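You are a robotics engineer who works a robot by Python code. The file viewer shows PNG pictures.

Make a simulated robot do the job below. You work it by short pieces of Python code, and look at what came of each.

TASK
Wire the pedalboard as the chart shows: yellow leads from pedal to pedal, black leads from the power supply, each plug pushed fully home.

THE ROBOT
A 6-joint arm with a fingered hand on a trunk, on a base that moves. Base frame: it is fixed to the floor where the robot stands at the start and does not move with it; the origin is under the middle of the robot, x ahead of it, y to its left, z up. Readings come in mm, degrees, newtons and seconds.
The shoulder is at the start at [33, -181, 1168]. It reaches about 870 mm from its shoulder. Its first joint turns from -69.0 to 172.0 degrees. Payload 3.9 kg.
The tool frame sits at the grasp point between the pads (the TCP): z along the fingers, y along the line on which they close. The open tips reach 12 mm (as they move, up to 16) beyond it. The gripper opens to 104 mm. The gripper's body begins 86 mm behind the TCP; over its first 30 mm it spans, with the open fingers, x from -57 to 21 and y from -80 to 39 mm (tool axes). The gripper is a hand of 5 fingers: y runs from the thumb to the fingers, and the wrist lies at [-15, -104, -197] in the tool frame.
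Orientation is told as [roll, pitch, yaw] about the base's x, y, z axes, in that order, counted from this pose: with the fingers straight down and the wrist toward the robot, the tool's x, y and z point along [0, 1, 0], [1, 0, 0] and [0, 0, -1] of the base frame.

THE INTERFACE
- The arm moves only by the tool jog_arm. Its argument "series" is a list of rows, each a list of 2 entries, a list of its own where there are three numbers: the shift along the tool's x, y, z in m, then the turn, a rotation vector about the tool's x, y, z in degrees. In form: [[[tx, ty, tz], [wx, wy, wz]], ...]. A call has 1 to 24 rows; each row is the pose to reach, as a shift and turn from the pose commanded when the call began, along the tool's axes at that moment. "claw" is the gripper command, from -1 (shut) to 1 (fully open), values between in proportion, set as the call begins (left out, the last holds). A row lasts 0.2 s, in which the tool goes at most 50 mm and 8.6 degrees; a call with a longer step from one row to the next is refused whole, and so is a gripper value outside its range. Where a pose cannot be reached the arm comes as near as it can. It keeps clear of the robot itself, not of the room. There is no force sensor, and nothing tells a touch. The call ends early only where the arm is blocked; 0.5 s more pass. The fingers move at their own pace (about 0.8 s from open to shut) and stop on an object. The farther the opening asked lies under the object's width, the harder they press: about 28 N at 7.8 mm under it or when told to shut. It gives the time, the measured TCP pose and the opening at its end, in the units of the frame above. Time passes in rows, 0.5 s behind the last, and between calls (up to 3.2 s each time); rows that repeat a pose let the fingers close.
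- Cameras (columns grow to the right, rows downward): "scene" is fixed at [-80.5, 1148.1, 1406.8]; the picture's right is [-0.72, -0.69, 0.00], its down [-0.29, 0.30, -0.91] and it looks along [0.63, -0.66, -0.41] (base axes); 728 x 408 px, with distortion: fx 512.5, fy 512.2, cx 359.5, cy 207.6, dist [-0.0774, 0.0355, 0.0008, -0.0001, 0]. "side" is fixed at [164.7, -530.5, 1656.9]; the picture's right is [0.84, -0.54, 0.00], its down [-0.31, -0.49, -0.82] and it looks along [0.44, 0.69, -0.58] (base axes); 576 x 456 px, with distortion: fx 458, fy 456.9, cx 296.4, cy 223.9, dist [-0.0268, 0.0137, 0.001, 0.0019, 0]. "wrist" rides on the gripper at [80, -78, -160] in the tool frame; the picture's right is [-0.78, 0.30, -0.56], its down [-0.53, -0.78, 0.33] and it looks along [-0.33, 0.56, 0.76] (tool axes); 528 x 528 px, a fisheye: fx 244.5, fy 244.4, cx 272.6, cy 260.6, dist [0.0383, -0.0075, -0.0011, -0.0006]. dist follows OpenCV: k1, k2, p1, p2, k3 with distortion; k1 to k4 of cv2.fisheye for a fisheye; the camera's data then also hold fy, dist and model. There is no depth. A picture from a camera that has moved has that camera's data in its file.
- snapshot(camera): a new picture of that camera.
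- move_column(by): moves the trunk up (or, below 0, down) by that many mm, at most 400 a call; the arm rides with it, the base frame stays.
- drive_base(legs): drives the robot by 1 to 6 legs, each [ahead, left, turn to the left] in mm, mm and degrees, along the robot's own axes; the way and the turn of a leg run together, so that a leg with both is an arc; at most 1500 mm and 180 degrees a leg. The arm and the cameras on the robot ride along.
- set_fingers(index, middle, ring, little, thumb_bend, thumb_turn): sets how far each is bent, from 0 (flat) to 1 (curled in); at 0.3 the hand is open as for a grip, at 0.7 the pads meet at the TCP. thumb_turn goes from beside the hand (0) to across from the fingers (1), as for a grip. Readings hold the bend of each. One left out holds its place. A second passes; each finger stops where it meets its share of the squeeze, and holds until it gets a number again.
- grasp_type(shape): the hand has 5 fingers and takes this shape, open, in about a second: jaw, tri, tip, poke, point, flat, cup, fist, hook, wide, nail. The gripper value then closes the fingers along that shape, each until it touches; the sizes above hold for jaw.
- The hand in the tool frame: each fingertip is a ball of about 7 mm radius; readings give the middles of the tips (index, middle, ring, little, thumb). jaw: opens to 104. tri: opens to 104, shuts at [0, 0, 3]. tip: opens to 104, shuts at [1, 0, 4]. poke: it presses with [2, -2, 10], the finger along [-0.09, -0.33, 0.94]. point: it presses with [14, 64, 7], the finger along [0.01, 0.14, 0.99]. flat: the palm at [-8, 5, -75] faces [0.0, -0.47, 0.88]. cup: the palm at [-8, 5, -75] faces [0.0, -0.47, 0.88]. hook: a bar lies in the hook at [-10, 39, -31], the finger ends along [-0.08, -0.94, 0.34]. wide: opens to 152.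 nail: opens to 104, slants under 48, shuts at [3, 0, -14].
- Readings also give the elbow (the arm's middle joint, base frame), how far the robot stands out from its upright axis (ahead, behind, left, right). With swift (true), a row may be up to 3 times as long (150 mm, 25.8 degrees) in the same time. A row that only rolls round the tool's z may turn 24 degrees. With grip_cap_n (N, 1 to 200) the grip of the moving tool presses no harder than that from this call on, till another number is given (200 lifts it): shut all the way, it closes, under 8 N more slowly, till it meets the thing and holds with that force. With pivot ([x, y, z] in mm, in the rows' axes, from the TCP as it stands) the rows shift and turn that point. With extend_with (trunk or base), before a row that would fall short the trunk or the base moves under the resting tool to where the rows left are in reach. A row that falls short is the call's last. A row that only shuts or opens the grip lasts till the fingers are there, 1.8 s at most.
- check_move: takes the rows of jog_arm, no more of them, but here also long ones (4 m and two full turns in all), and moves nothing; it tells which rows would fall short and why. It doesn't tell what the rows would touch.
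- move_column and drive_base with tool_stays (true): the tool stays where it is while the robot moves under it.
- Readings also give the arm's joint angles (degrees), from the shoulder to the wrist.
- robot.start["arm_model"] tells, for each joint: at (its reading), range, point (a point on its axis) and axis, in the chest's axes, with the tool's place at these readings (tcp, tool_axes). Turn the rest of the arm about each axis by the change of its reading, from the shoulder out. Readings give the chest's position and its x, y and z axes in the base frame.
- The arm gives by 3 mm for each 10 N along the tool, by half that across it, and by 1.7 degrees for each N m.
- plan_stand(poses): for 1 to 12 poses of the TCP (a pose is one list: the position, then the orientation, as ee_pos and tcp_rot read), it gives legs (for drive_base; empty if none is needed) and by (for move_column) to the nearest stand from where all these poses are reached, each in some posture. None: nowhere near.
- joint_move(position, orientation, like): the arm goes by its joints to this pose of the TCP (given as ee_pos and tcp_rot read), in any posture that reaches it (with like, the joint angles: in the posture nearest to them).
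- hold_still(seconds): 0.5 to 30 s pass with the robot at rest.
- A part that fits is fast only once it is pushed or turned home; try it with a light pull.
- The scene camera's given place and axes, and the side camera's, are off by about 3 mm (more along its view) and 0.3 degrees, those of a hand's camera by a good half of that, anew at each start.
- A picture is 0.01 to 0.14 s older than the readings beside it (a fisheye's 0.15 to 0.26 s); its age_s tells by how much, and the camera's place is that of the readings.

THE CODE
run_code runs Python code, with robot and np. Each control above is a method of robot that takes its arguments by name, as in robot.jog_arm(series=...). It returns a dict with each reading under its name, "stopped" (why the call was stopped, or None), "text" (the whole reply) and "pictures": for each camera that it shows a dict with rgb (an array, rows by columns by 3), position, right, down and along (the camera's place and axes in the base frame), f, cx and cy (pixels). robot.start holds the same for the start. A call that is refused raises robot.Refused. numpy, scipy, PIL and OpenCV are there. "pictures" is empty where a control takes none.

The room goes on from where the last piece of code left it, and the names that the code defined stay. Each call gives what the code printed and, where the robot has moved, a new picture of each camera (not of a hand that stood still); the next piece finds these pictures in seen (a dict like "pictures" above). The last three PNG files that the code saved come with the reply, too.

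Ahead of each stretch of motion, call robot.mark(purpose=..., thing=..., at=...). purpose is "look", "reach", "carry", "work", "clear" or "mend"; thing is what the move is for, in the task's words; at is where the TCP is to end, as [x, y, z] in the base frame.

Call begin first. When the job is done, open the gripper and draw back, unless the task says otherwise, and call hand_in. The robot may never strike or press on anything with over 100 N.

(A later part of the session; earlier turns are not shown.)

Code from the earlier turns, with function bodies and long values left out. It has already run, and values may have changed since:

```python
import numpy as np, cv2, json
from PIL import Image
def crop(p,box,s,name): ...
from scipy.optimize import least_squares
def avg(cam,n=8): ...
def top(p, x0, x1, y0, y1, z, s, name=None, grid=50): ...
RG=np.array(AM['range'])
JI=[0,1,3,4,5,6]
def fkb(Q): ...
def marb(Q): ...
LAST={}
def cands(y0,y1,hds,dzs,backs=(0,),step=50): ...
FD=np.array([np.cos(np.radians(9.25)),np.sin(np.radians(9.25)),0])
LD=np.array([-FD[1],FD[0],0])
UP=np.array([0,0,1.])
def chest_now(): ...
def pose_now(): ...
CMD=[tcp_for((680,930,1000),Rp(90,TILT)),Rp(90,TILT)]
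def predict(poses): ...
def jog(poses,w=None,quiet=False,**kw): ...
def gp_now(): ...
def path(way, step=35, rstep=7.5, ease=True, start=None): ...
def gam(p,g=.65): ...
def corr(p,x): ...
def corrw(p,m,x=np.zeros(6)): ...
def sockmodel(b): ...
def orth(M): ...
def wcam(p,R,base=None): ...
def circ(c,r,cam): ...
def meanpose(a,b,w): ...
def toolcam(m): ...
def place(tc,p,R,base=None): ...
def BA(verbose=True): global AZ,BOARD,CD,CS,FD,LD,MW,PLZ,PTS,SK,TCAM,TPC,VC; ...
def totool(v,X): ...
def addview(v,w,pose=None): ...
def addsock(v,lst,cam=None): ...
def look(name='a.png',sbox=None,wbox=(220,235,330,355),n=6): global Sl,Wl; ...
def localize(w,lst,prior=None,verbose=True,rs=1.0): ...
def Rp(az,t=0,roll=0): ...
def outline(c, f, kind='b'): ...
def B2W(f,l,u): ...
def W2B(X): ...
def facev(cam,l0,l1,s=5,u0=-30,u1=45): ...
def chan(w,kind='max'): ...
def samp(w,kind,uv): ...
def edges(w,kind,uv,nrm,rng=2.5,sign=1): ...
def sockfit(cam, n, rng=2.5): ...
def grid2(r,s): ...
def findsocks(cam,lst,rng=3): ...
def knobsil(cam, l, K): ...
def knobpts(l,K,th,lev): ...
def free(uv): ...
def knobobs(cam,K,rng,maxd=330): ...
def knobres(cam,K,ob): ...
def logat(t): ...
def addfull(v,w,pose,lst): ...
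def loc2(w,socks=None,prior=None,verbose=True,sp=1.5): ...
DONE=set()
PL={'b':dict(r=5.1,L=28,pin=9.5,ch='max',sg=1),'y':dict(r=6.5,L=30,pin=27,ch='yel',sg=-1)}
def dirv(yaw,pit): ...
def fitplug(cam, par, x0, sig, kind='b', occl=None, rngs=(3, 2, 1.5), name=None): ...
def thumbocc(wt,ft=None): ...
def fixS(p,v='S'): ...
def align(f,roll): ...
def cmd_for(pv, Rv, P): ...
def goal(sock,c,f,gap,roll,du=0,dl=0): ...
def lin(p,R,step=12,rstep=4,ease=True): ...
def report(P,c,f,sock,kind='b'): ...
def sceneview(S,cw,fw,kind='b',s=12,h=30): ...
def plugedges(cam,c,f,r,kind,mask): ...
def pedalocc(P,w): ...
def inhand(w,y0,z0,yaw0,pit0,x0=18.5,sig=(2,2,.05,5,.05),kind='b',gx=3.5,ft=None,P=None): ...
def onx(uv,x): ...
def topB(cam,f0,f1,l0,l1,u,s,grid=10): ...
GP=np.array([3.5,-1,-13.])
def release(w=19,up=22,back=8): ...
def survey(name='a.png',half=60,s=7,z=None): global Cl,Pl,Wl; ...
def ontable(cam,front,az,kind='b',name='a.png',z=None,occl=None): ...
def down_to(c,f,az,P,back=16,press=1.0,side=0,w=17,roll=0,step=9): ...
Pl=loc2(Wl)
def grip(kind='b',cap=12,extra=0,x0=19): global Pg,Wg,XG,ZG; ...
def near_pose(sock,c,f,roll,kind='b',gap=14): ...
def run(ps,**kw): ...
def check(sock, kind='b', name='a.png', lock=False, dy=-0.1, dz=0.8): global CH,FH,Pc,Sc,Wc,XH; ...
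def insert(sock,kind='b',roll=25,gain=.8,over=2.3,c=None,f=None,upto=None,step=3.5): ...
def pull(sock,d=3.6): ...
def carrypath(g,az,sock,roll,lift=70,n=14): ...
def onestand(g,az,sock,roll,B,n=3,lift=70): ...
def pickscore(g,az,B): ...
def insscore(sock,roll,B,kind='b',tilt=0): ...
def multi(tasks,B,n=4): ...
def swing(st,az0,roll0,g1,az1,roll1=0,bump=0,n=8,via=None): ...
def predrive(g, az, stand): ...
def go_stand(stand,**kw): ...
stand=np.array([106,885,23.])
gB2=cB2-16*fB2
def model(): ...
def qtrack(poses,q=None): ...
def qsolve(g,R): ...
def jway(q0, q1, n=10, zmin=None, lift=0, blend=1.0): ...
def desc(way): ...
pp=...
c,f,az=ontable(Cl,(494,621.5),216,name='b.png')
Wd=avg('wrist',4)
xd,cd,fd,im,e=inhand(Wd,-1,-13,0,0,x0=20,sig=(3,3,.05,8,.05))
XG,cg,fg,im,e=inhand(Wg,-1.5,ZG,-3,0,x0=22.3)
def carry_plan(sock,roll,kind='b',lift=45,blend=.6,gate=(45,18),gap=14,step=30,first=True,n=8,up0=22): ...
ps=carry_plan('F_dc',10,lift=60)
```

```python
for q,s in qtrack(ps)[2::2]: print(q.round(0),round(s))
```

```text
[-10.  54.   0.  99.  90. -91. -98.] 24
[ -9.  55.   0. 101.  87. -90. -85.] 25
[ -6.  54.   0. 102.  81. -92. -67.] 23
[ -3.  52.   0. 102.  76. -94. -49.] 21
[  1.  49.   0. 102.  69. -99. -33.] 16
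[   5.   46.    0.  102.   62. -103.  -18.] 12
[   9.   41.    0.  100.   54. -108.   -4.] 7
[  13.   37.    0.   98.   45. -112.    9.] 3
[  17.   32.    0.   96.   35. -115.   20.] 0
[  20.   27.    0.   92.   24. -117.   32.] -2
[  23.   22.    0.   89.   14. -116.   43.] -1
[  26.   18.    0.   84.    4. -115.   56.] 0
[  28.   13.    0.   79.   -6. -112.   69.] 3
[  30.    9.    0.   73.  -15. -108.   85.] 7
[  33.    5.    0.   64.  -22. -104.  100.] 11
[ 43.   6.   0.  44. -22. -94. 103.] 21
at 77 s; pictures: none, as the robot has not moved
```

```python
def jway(q0,q1,n=10,lift=0,blend=.6,via=None,wz=.25,wxy=.06,leanmax=42):
    _,toc,tow=model();cp,cR=chest_now();o,Ro=tow(np.zeros(3),np.eye(3));ss=np.linspace(0,1,n+1)[1:-1]
    def G(Q):
        p,R,pts,_=fkb(Q);Rw=Ro@R;return o+p@cR.T+Rw@GP,Rw
    ge=G(np.array([q0,q1]))[0];s=ss[:,None]
    gl=ge[0]*(1-s)+ge[1]*s if via is None else ge[0]*(1-s)**2+2*s*(1-s)*np.array(via)+ge[1]*s*s
    gl=gl+UP*lift*np.sin(np.pi*s);Q0=q0+(q1-q0)*s;mm=min(16,max(marb(np.array([q0,q1])).min(),8))
    def f(x):
        Q=Q0.copy();Q[:,JI]+=x.reshape(-1,6);g,Rw=G(Q);QA=np.vstack([q0,Q,q1])[:,JI]
        lim=np.maximum(0,mm-np.minimum(Q[:,JI]-RG[JI,0],RG[JI,1]-Q[:,JI]));ext=np.maximum(0,30-Q[:,3]);sing=np.maximum(0,25+Q[:,5]);q2=np.maximum(0,Q[:,1]-max(72,q0[1],q1[1]))
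        lean=np.maximum(0,np.degrees(np.arccos(np.clip(-Rw[:,2,2],-1,1)))-leanmax)
        return np.r_[np.diff(QA,axis=0).ravel()*.25,np.diff(QA,2,axis=0).ravel()*.8,((g-gl)*[wxy,wxy,wz]).ravel(),2*lim.ravel(),2*ext,2*sing,2*q2,lean]
    x=least_squares(f,np.zeros((n-1)*6)).x;Q=Q0.copy();Q[:,JI]+=x.reshape(-1,6);g,Rw=G(np.vstack([Q,q1]));return [(a,orth(b)) for a,b in zip(g,Rw)]
ps=carry_plan('F_dc',10,lift=50)
assert predict(ps)[1]>8
robot.mark(purpose='carry',thing='black lead plug to FUZZ DC',at=[float(v) for v in ps[-1][0]])
r=run(ps);check('F_dc')
```

```text
[544. 644. 908.] FLU [-272.   53.    7.] az 199 lean 12 xz 0.14
   [575. 659. 929.] FLU [-238.   63.   27.] az 175 lean 22 xz 0.17
   [604. 676. 944.] FLU [-206.   75.   43.] az 147 lean 28 xz 0.14
   [634. 694. 952.] FLU [-174.   88.   50.] az 118 lean 30 xz 0.08
   [665. 711. 952.] FLU [-141.  100.   50.] az 87 lean 30 xz 0.01
   [692. 726. 945.] FLU [-112.  110.   43.] az 57 lean 26 xz -0.04
   [709. 740. 932.] FLU [-93. 122.  30.] az 29 lean 20 xz -0.06
   [712. 757. 919.] FLU [-87. 138.  17.] az 5 lean 10 xz -0.01
   [757. 764. 901.] FLU [-42. 138.  -1.] az 5 lean 10 xz -0.01
32 (array([ 43.,   6.,   0.,  44., -22., -94., 103.]), np.float64(10.3)) home [(array([ 53.43,   5.7 ,   0.  ,  24.  , -23.  , -85.08, 106.37]), np.float64(14.072280843663284))]
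32 (array([ 43.,   6.,   0.,  44., -22., -94., 103.]), np.float64(10.3))
t 84.7 stopped None pos [753.2 764.6 887.2] err(F,L,U) [ 0.21 -0.78 -0.65] rot [ 0.02  0.06 -0.27] w 7.0 q [42.7, 5.8, 0.0, 42.9, -21.9, -93.0, 103.8]
loc-read [-0.13  0.12 -0.43  0.04  0.18  0.06] | loc-cmd FLU [ 0.24 -1.34 -0.67] [ 0.1   0.26 -0.12] | socks 0  knobs 6 0.22
in hand [ 22.58  -1.31 -13.86  -2.46   0.14   5.53] 0.12 fingers [[4.4, 8.8, -14.2], [3.1, -12.2, -15.3]]
tip-socket FLU [-13.03  -2.33  -0.99] front [-22.53  -2.03  -0.88] dir L,U deg [-1.83 -0.69]
at 85 s; pictures: scene, wrist, side, a.png
```

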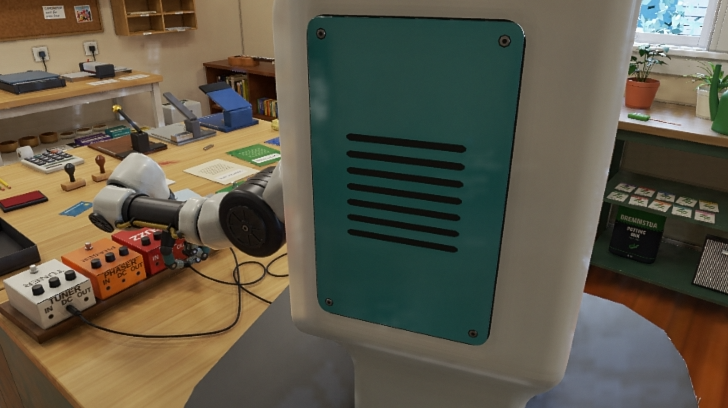

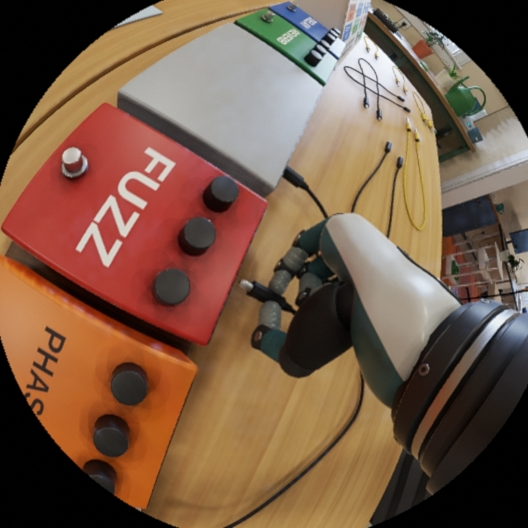

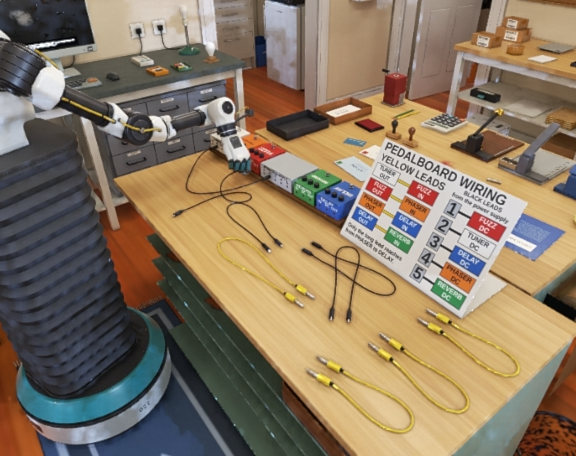

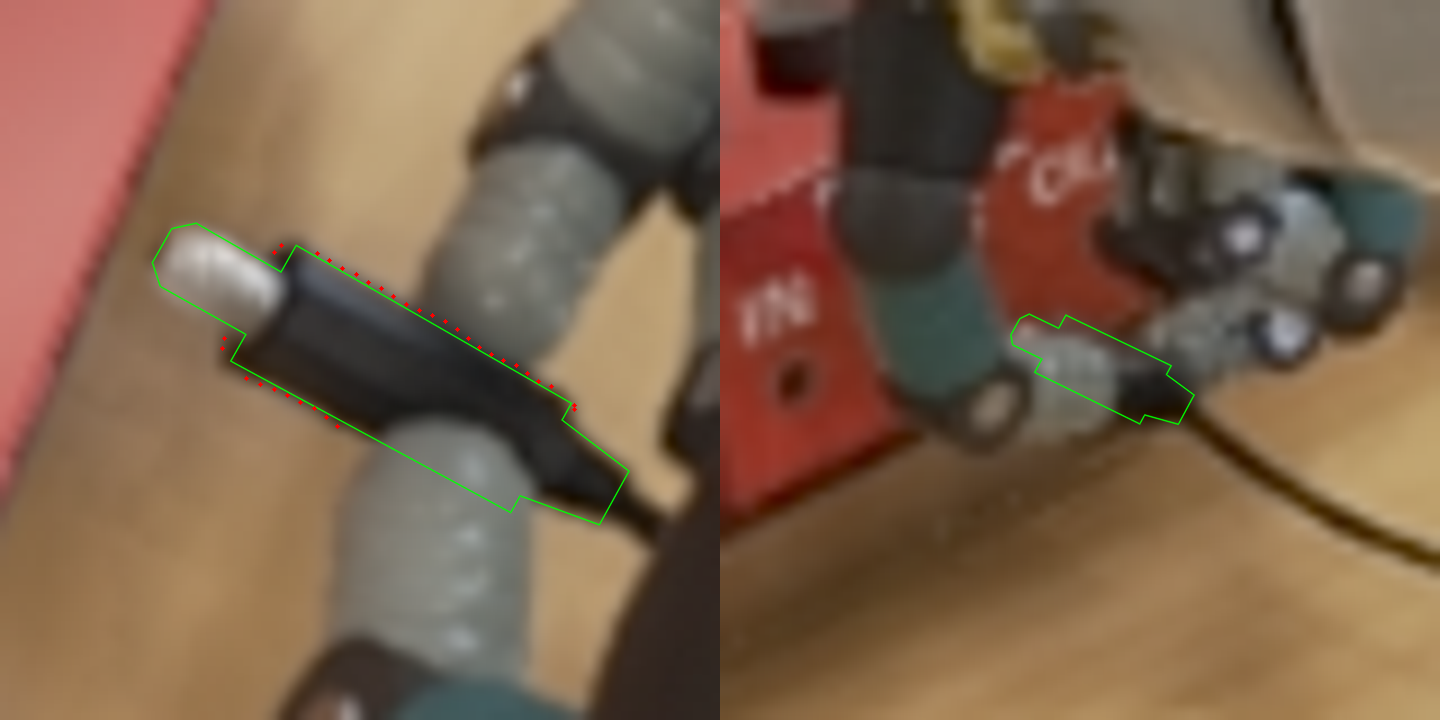

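```python
def check(sock,kind='b',name='a.png',lock=False,dy=0,dz=.9,new=True):
    global Wc,Pc,Sc,XH,CH,FH,GAP
    if new: Wc=avg('wrist',6);Sc=fixS(avg('scene',4));Pc=loc2(Wc)
    ft=np.array(LAST['fingertips']);ym=ft[[0,4],1].mean()
    if lock: x,c,f,im,e=inhand(Wc,XH[1],XH[2],XH[3],XH[4],x0=XH[0]-.7,sig=(2,.6,.1,1,.1),kind=kind,P=Pc)
    else: x,c,f,im,e=inhand(Wc,ym+dy,ZG+dz,XG[3],0,x0=XG[0],sig=(2,.65,.7,6,1.5),kind=kind,P=Pc);XH,CH,FH=x,c,f
    print('in hand',x,round(e,2),'fingers',ft[[0,4]].tolist());cw,fw=report(Pc,c,f,sock,kind);GAP=-W2B(cw)[0]
    b=sceneview(Sc,cw,fw,kind);h=min(len(im),len(b));Image.fromarray(np.hstack([im[:h],b[:h]])).save(name);return x,c,f
check('F_dc',new=False)
insert('F_dc',roll=10,gain=.9,over=4.5);check('F_dc',lock=True)
```

```text
in hand [ 22.39  -1.11 -13.46  -2.31   0.4    5.55] 0.12 fingers [[4.4, 8.8, -14.2], [3.1, -12.2, -15.3]]
tip-socket FLU [-13.24  -2.5   -1.56] front [-22.73  -2.18  -1.4 ] dir L,U deg [-1.92 -0.97]
7 (array([ 50.,   6.,   0.,  29., -23., -85., 104.]), np.float64(18.5))
t 86.6 stopped None pos [777.1 768.9 887.4] err(F,L,U) [-2.88 -1.64 -1.36] rot [ 0.12 -0.04 -0.38] w 7.0 q [50.2, 5.8, 0.0, 28.8, -23.0, -85.3, 105.0]
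loc-read [-0.38 -0.16  0.17 -0.17  0.11  0.08] | loc-cmd FLU [-2.49 -2.01 -0.82] [-0.04  0.1  -0.35] | socks 0  knobs 6 0.18
in hand [ 20.73  -0.57 -13.47  -2.3    0.4    5.22] 0.08 fingers [[4.0, 10.3, -14.6], [1.1, -11.2, -15.4]]
tip-socket FLU [ 9.54 -1.54 -0.31] front [ 0.04 -1.47 -0.32] dir L,U deg [-0.44  0.04]
at 87 s; pictures: scene, wrist, side, a.png
```

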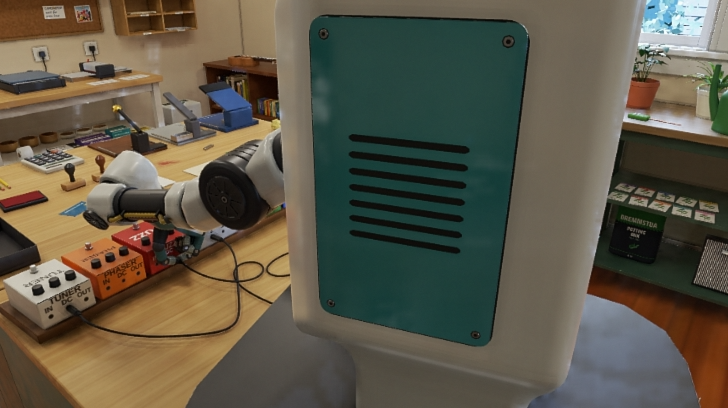

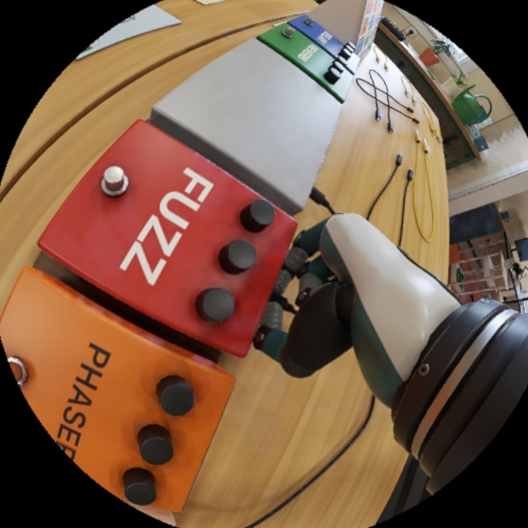

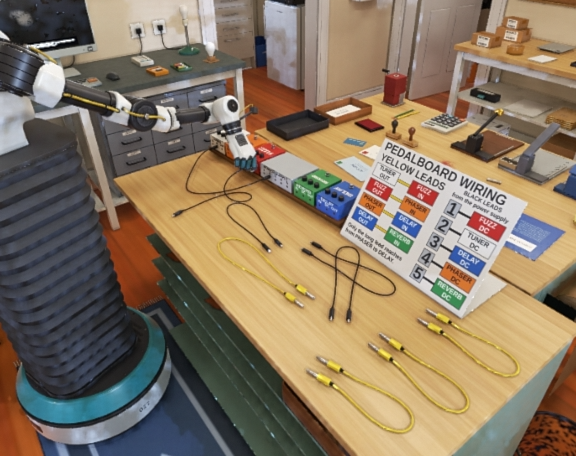

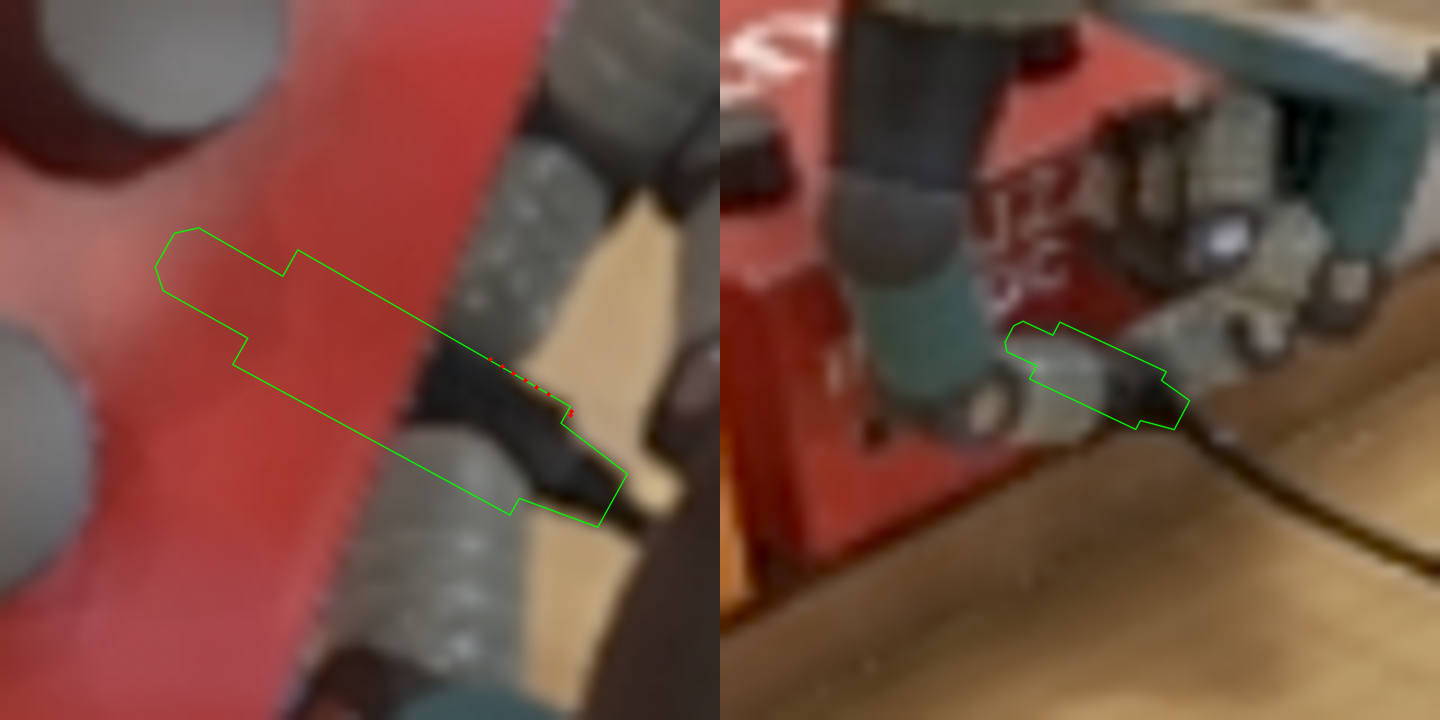

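```python
pull('F_dc',5.2);check('F_dc',lock=True)
Dn=fixS(avg('side',6),'D');a=top(Dn,420,900,330,1050,PLZ-2,2,'b.png')
```

```text
t 87.3 stopped None pos [776.4 769.4 888. ] err(F,L,U) [ 1.7  -1.04 -0.76] rot [ 0.15 -0.24 -0.41] w 6.8 q [48.6, 5.8, 0.0, 32.1, -22.9, -86.5, 104.5]
loc-read [ 0.37  0.11  0.06 -0.11  0.22  0.06] | loc-cmd FLU [ 1.99 -1.39 -0.03] [ 0.07  0.01 -0.29] | socks 0  knobs 6 0.22
in hand [ 21.56  -0.99 -13.46  -2.15   0.4    5.12] 0.2 fingers [[4.0, 9.2, -13.3], [3.1, -11.3, -15.0]]
tip-socket FLU [ 9.65 -0.57  0.59] front [ 0.15 -0.48  0.57] dir L,U deg [-0.53  0.12]
at 87 s; pictures: scene, wrist, side, a.png, b.png
```

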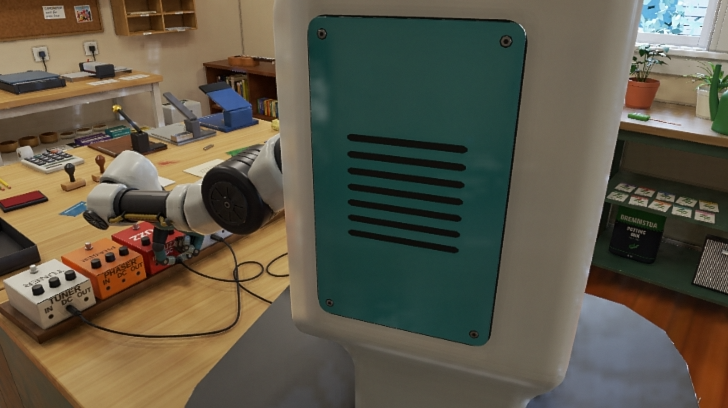

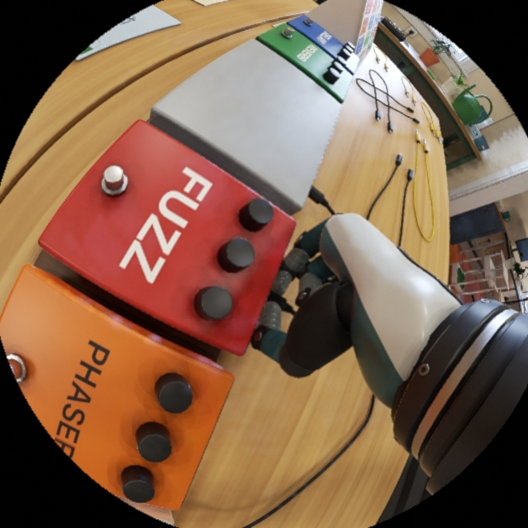

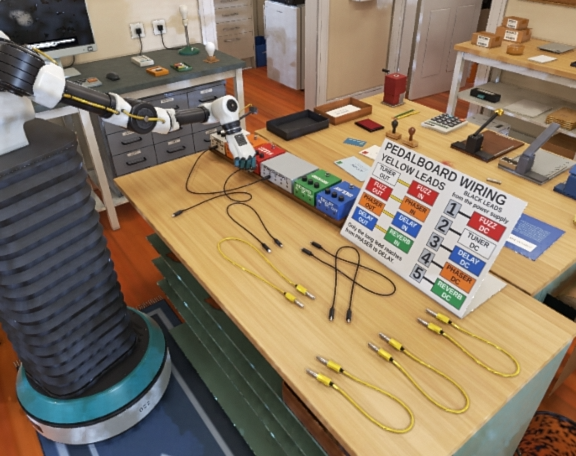

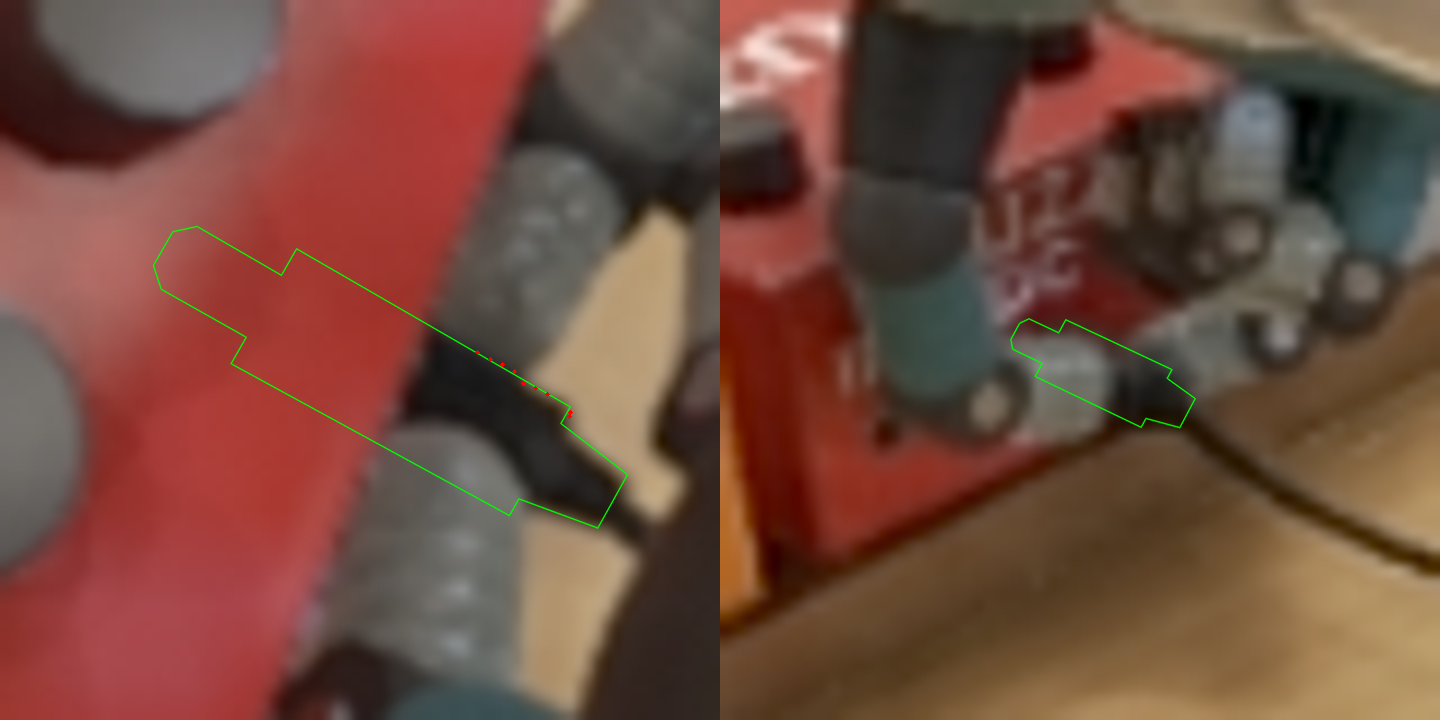

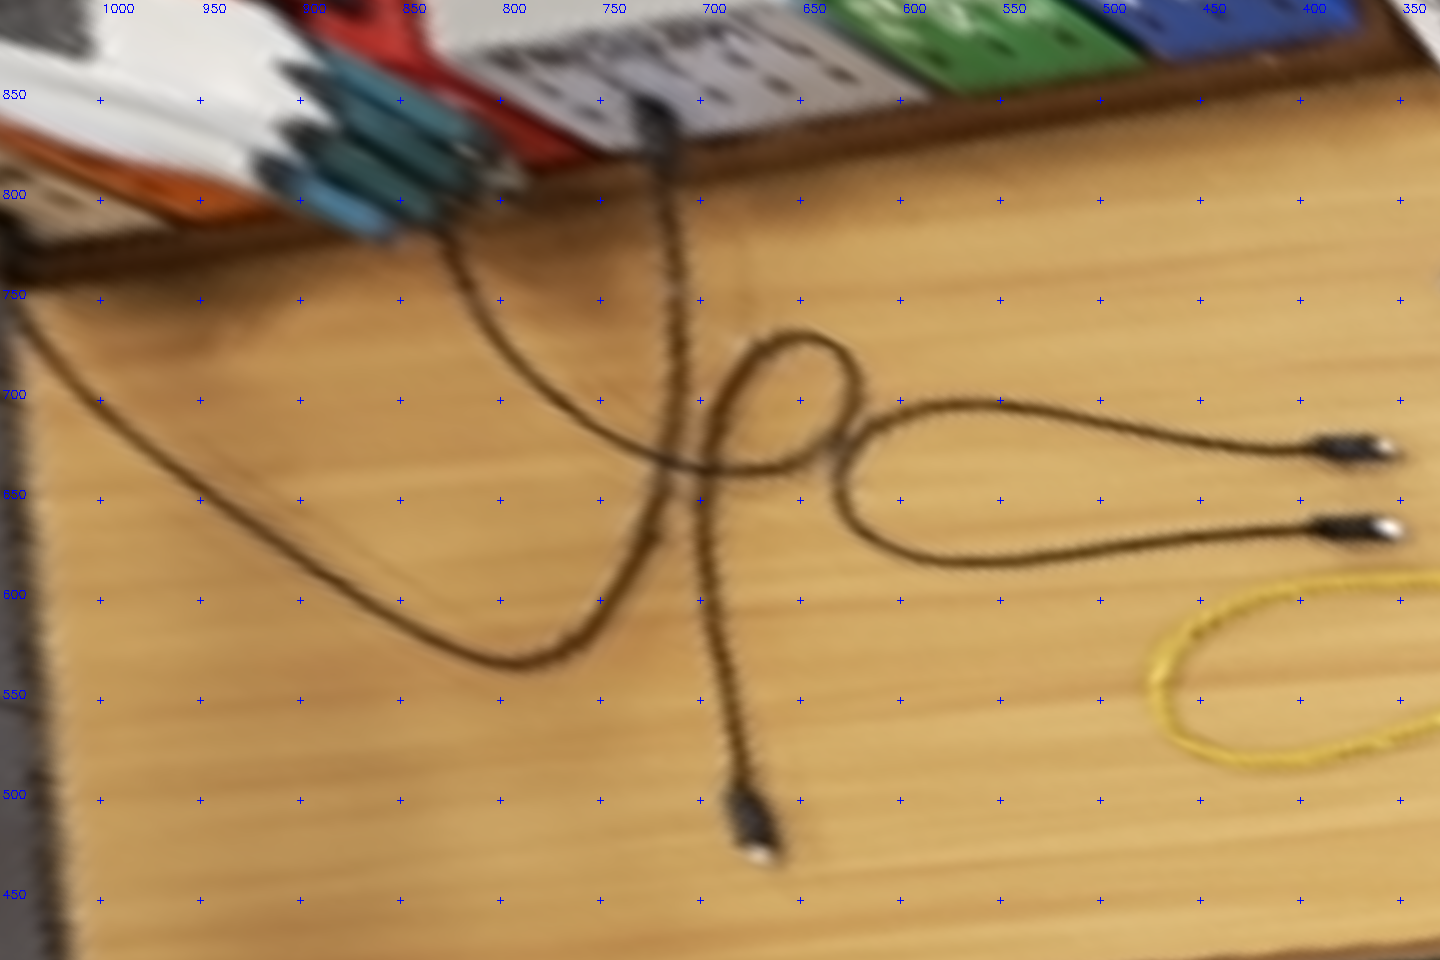

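```python
DONE.add('F_dc')
nocc=lambda uv:np.zeros(len(uv),bool)
cB1,fB1,azB1=ontable(Dn,(474,669),197,name=None,occl=nocc)
def leave_plan(g,az,lift=12,n=8,step=35,back=22,via=None):
    ps,st=release();g1=st[0]-FD*back+UP*14;R1=st[1];ps+=path([(g1,R1)],start=st,ease=False,step=25)
    q0=qtrack(ps)[-1][0];q1,s1=qsolve(g,Rp(az));way=jway(q0,q1,n,lift=lift,via=via);way[-1]=(np.array(g,float),Rp(az));desc(way)
    n0=len(ps);ps+=path(way,step=step,rstep=8.3,start=(g1,R1));print(len(ps),predict(ps),s1);return ps
def leave(ps,sock,thing,w=19):
    assert predict(ps)[1]>5
    k=min(24,len(ps)) if len(ps)>30 else min(len(ps)-1,10)
    robot.mark(purpose='clear',thing='plug in '+sock,at=[float(v) for v in ps[k-1][0]]);jog(ps[:k],w=w,quiet=True)
    robot.mark(purpose='reach',thing=thing,at=[float(v) for v in ps[-1][0]]);return run(ps[k:],w=19 if w<19 else None)
ps=leave_plan(cB1-17*fB1+UP*45,azB1)
robot.mark(purpose='reach',thing='other plug of the second black lead',at=[float(v) for v in ps[-1][0]])
assert predict(ps)[1]>5
r=run(ps,w=19);survey()
```

```text
on table [475.54 666.38 198.32   6.01] 0.06
   [737. 748. 937.] FLU [-64. 125.  35.] az 28 lean 21 xz -0.02
   [713. 737. 938.] FLU [-89. 118.  37.] az 54 lean 26 xz 0.04
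   [679. 727. 938.] FLU [-125.  113.   37.] az 81 lean 27 xz 0.12
   [641. 715. 936.] FLU [-164.  108.   34.] az 109 lean 25 xz 0.17
   [603. 703. 932.] FLU [-204.  102.   30.] az 136 lean 21 xz 0.18
   [565. 691. 926.] FLU [-243.   96.   24.] az 161 lean 15 xz 0.15
   [528. 680. 919.] FLU [-281.   91.   17.] az 182 lean 8 xz 0.09
   [492. 672. 912.] FLU [-318.   89.   10.] az 198 lean 0 xz 0.0
32 (array([-23.,  65.,   0., 112.,  96., -65., -77.]), np.float64(14.6)) 21.054780446850867
32 (array([-23.,  65.,   0., 112.,  96., -65., -77.]), np.float64(14.6))
t 95.4 stopped None pos [494.9 671.8 899.5] err(F,L,U) [-0.11 -1.98  0.52] rot [ 0.03 -0.09 -0.12] w 19.8 q [-23.4, 67.0, 0.0, 112.9, 96.9, -63.9, -76.6]
loc-read [0. 0. 0. 0. 0. 0.] | loc-cmd FLU [ 0.43 -2.35  0.65] [-0.03 -0.11 -0.09] | socks 0  knobs 0
at 95 s; pictures: scene, wrist, side, a.png
```

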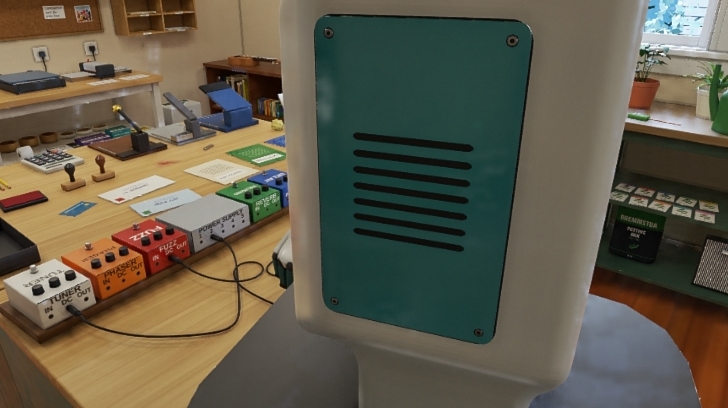

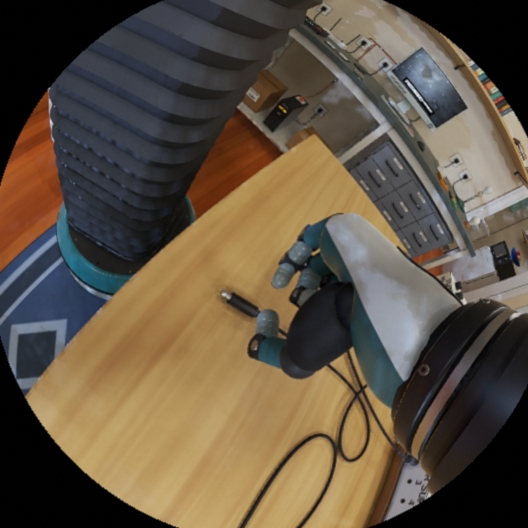

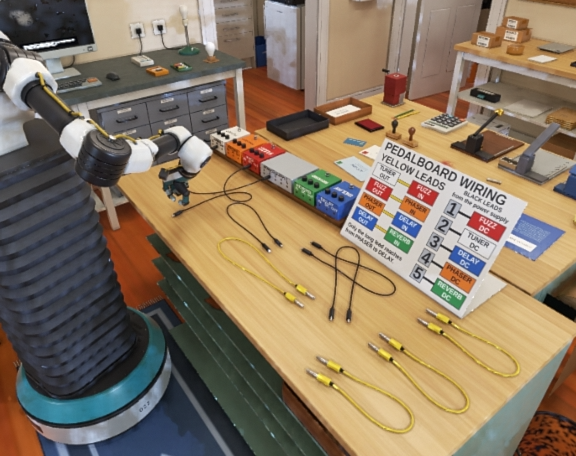

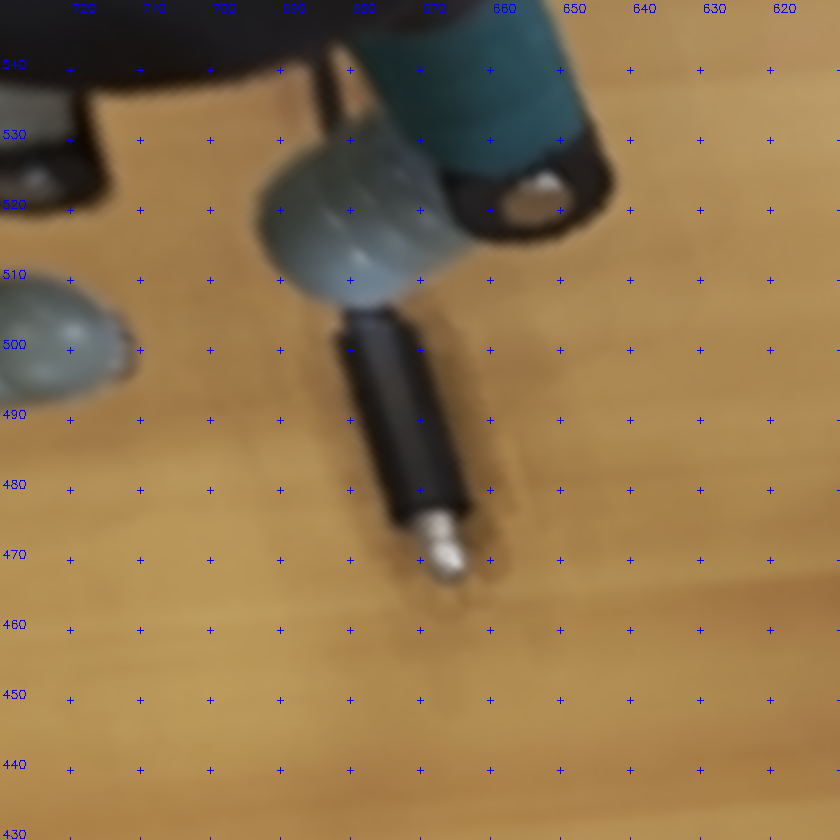

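```python
def pick(front,az,thing,kind='b',back=17,side=0,daz=0,press=1.0,w=None,cap=12):
    global cg,fg,XG
    c,f,az=ontable(Cl,front,az,kind,name='b.png')
    ps=down_to(c,f,az+daz,Pl,press=press,back=back,side=side);robot.mark(purpose='reach',thing=thing,at=[float(v) for v in ps[-1][0]])
    assert predict(ps)[1]>4
    r=run(ps,w=(16 if kind=='b' else 19) if w is None else w);Wd=avg('wrist',4);xd,cd,fd,im,e=inhand(Wd,-1-side,-13-(1.3 if kind=='y' else 0),0,0,x0=3.5+back,sig=(3,3,.05,8,.05),kind=kind);print('before closing',xd,pose_now()[0])
    if not(abs(xd[1]+1)<3 and abs(xd[0]-3.5-back)<3.5): Image.fromarray(im).save('a.png');raise RuntimeError('off')
    cg,fg=grip(kind,cap,x0=xd[0]+.3)
pick((477,668.3),196,'other plug of the second black lead')
B=cands(780,1000,(30,35,40,45,50),(170,),(-10,),25);Q,s=insscore('S1',-17,B)
print(np.c_[B[::5,1],s.reshape(-1,5).round(0)])
```

```text
on table [476.36 668.14 197.33   5.49] 0.06
6 (array([-18.,  52.,   0., 106.,  86., -73., -79.]), np.float64(23.2))
t 96.8 stopped None pos [494.3 675.7 853.3] err(F,L,U) [-0.8  -1.65  0.35] rot [ 0.29 -0.11 -0.22] w 15.9 q [-18.3, 53.0, 0.0, 106.5, 86.8, -72.2, -79.6]
before closing [ 21.23  -2.99 -13.    -0.07   0.     5.45] [494.3 675.7 853.3]
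t 97.9 stopped None pos [494.1 675.6 853.3] err(F,L,U) [-1.02 -1.72  0.35] rot [ 0.19 -0.14 -0.22] w 7.8 q [-18.3, 53.0, 0.0, 106.6, 86.6, -72.2, -79.5]
[[4.1, 10.1, -14.8], [1.4, -11.5, -16.1]]
loc-read [0. 0. 0. 0. 0. 0.] | loc-cmd FLU [-0.58 -1.5   0.44] [ 0.19 -0.12 -0.22] | socks 0  knobs 0 
in hand [ 20.43  -0.53 -13.59  -1.43  -0.     5.74] 0.09
[[780. -99.  11.   7.   4.   0.]
 [805.   7.  11.   8.   4.   0.]
 [830.  13.  12.   8.   4.   1.]
 [855.  16.  12.   8.   5.   2.]
 [880.  16.  13.   9.   6.   3.]
 [905.  17.  14.  10.   7.   5.]
 [930.  18.  15.  11.   8.   7.]
 [955.  20.  16.  13.  10.  10.]
 [980.  20.  18.  15.  13.  13.]]
at 98 s; pictures: scene, wrist, side, b.png, a.png
```

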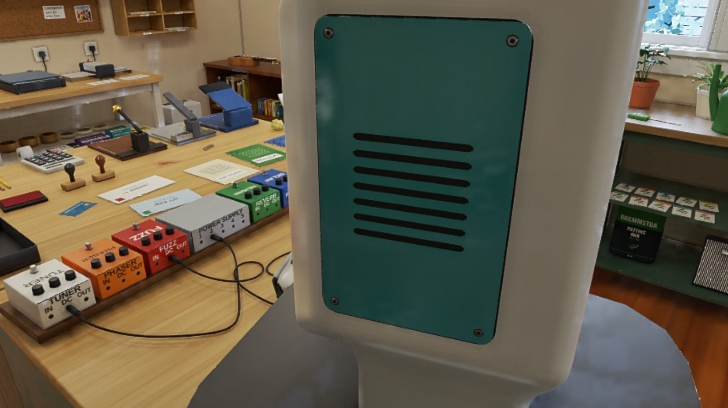

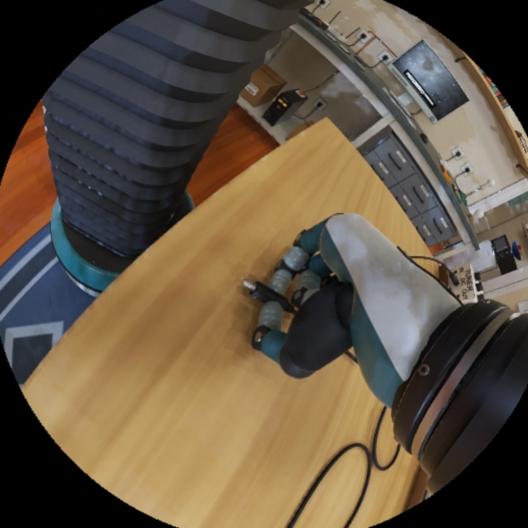

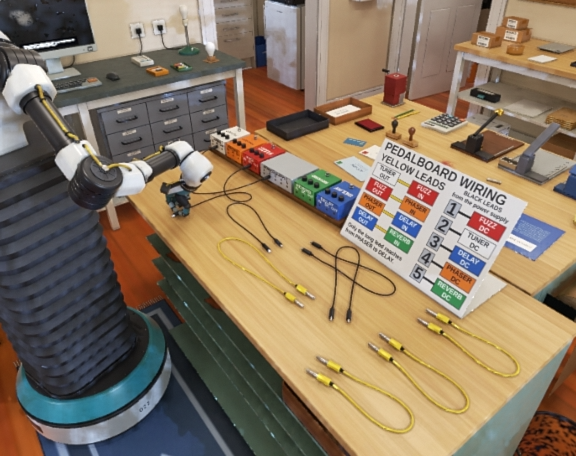

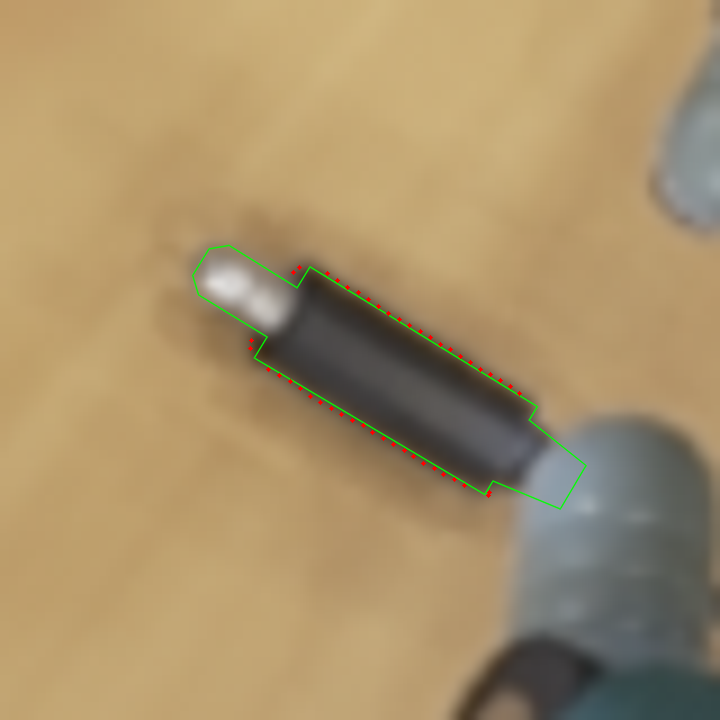

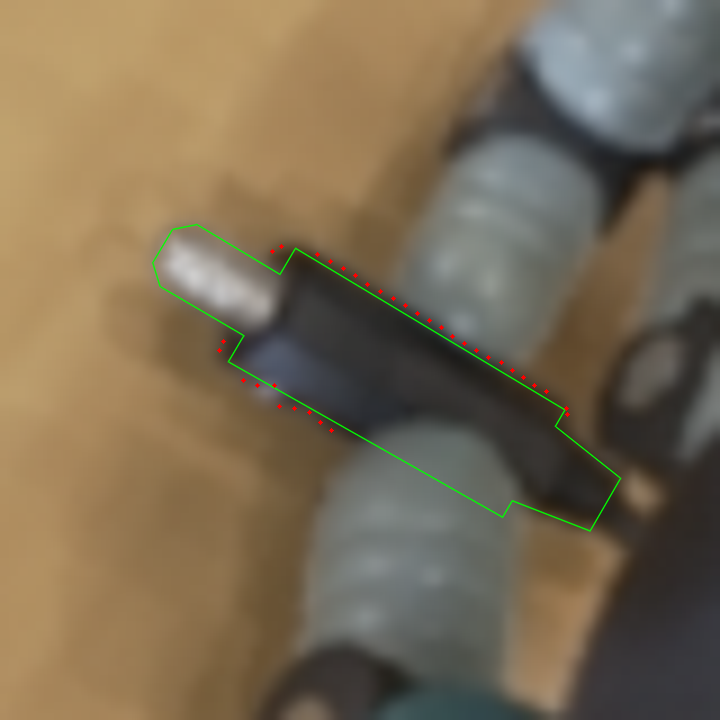

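```python
robot.mark(purpose='carry',thing='black lead plug to power supply 1',at=[float(v) for v in SK['S1']-42*FD])
g0=gp_now();R=CMD[1];ps=path([(g0+UP*18,R)],step=8,ease=False)+path([(g0+UP*50+FD*35-LD*30,Rp(180,0,5))],step=20,start=(g0+UP*18,R))
r=run(ps);go_stand((108,888,32));print(np.array(LAST['fingertips'])[[0,4]])
ps=carry_plan('S1',-17,lift=35,first=False,gate=(35,20))
```

```text
7 (array([-25.,  71.,   0., 112.,  91., -53., -58.]), np.float64(16.9))
t 100.0 stopped None pos [534.4 648.5 901.7] err(F,L,U) [-0.74 -2.76 -1.22] rot [ 0.4  -0.3  -0.17] w 6.9 q [-26.5, 72.3, 0.0, 111.9, 92.4, -51.3, -58.9]
{'time': 101.2, 'stopped': None, 'ee_pos': [564.0, 717.2, 902.4], 'tcp_rot': [-0.2, 4.7, 98.7], 'width': 6.9, 'joint angles': [-26.8, 72.7, 0.0, 112.0, 92.6, -50.9, -59.0], 'robot x, y, heading': [108.4, 888.1, 31.9]}
cmd-read [0.83 0.96 0.17]
[[  4.1  10.1 -14.8]
 [  2.7 -11.5 -15.9]]
   [587. 716. 928.] FLU [-217.  117.   26.] az 176 lean 12 xz 0.02
   [618. 713. 940.] FLU [-187.  109.   38.] az 158 lean 18 xz -0.01
   [650. 707. 949.] FLU [-157.   98.   47.] az 135 lean 21 xz -0.09
   [680. 699. 952.] FLU [-128.   85.   50.] az 108 lean 20 xz -0.15
   [708. 689. 950.] FLU [-102.   71.   48.] az 79 lean 17 xz -0.17
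   [729. 679. 942.] FLU [-83.  58.  41.] az 50 lean 11 xz -0.16
   [738. 674. 931.] FLU [-75.  51.  30.] az 25 lean 8 xz -0.11
   [736. 682. 921.] FLU [-75.  60.  19.] az 8 lean 17 xz 0.01
   [771. 688. 901.] FLU [-40.  60.  -1.] az 8 lean 17 xz 0.01
26 (array([ 35.,  15.,   0.,  40., -40., -92., 109.]), np.float64(15.0)) home [(array([ 45.74,  14.69,   0.  ,  21.02, -42.67, -84.08, 113.43]), np.float64(13.853027277150511))]
at 101 s; pictures: scene, wrist, side
```

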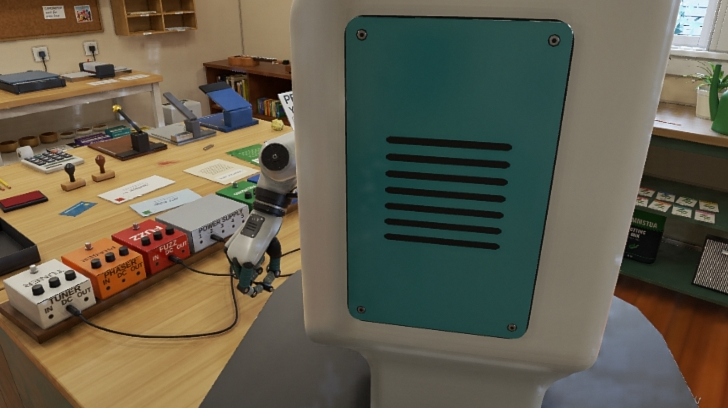

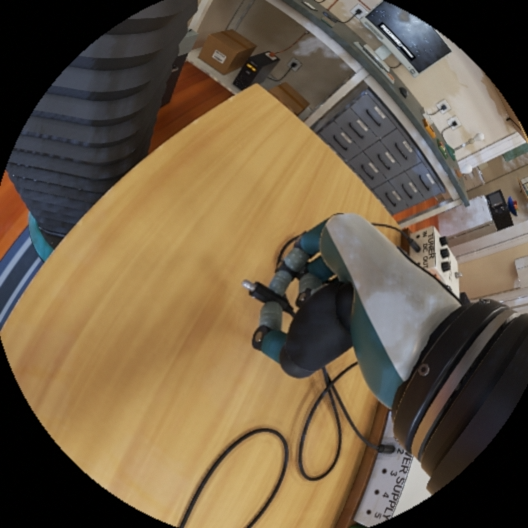

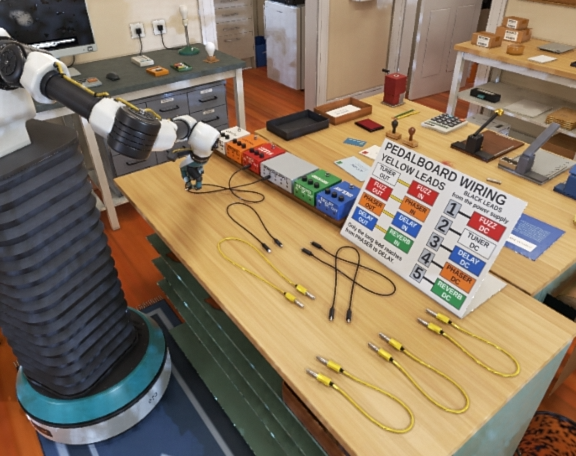

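```python
r=run(ps);check('S1')
```

```text
26 (array([ 35.,  15.,   0.,  40., -40., -92., 109.]), np.float64(15.0))
t 107.6 stopped None pos [767.6 683.3 888. ] err(F,L,U) [-0.2   0.39 -0.77] rot [-0.1  -0.07 -0.05] w 7.4 q [34.6, 14.9, 0.0, 40.3, -39.9, -91.3, 108.9]
loc-read [ 0.71 -0.8   0.03 -0.11 -0.01 -0.  ] | loc-cmd FLU [ 0.87 -1.21 -0.27] [-0.16  0.01 -0.07] | socks 0  knobs 3 0.26
in hand [ 21.43  -0.85 -12.86  -0.11  -0.22   5.63] 0.08 fingers [[5.3, 8.6, -14.5], [4.4, -11.8, -15.8]]
tip-socket FLU [-12.13  -1.69  -0.8 ] front [-21.62  -1.48  -0.9 ] dir L,U deg [-1.26  0.57]
at 108 s; pictures: scene, wrist, side, a.png
```

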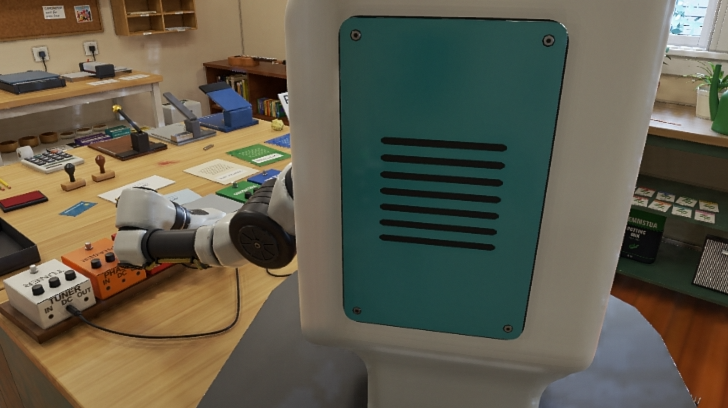

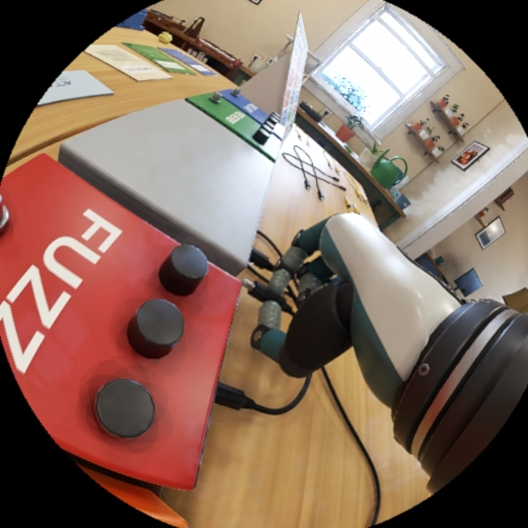

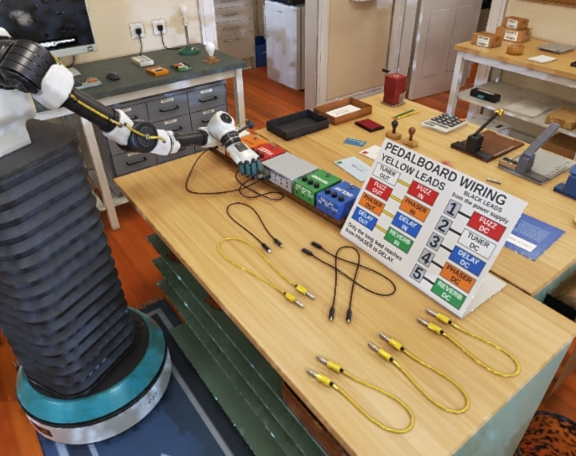

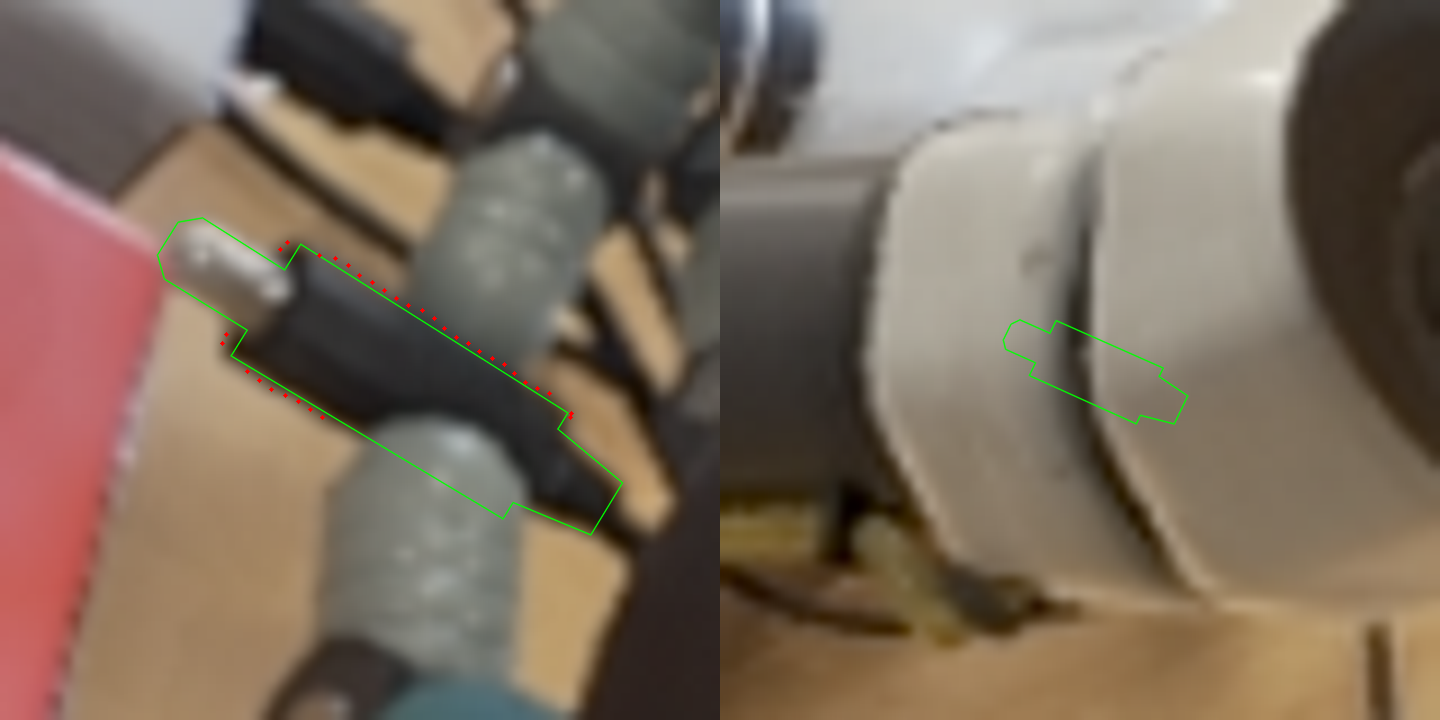

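```python
def goal(sock,c,f,gap,roll,du=.3,dl=-.4):
    R=align(f,roll);return SK[sock]-gap*FD+du*UP+dl*LD-R@c,R
insert('S1',roll=-17,gain=.9,over=4.5);check('S1',lock=True)
```

```text
7 (array([ 43.,  15.,   0.,  26., -42., -85., 111.]), np.float64(17.7))
t 109.5 stopped None pos [790.5 686.8 888.7] err(F,L,U) [-3.14 -0.42 -1.33] rot [ 0.26  0.05 -0.37] w 7.5 q [42.8, 14.9, 0.0, 25.9, -41.6, -85.2, 111.1]
loc-read [-0.65 -1.13  0.66 -0.36  0.04  0.27] | loc-cmd FLU [-3.15 -1.93 -0.03] [-0.13  0.11 -0.11] | socks 0  knobs 3 0.27
in hand [ 19.69  -0.73 -12.87  -0.14  -0.22   5.14] 0.06 fingers [[4.1, 8.0, -14.3], [3.4, -12.2, -16.4]]
tip-socket FLU [ 8.27 -1.38  0.42] front [-1.23 -1.36  0.43] dir L,U deg [-0.14 -0.05]
at 110 s; pictures: scene, wrist, side, a.png
```

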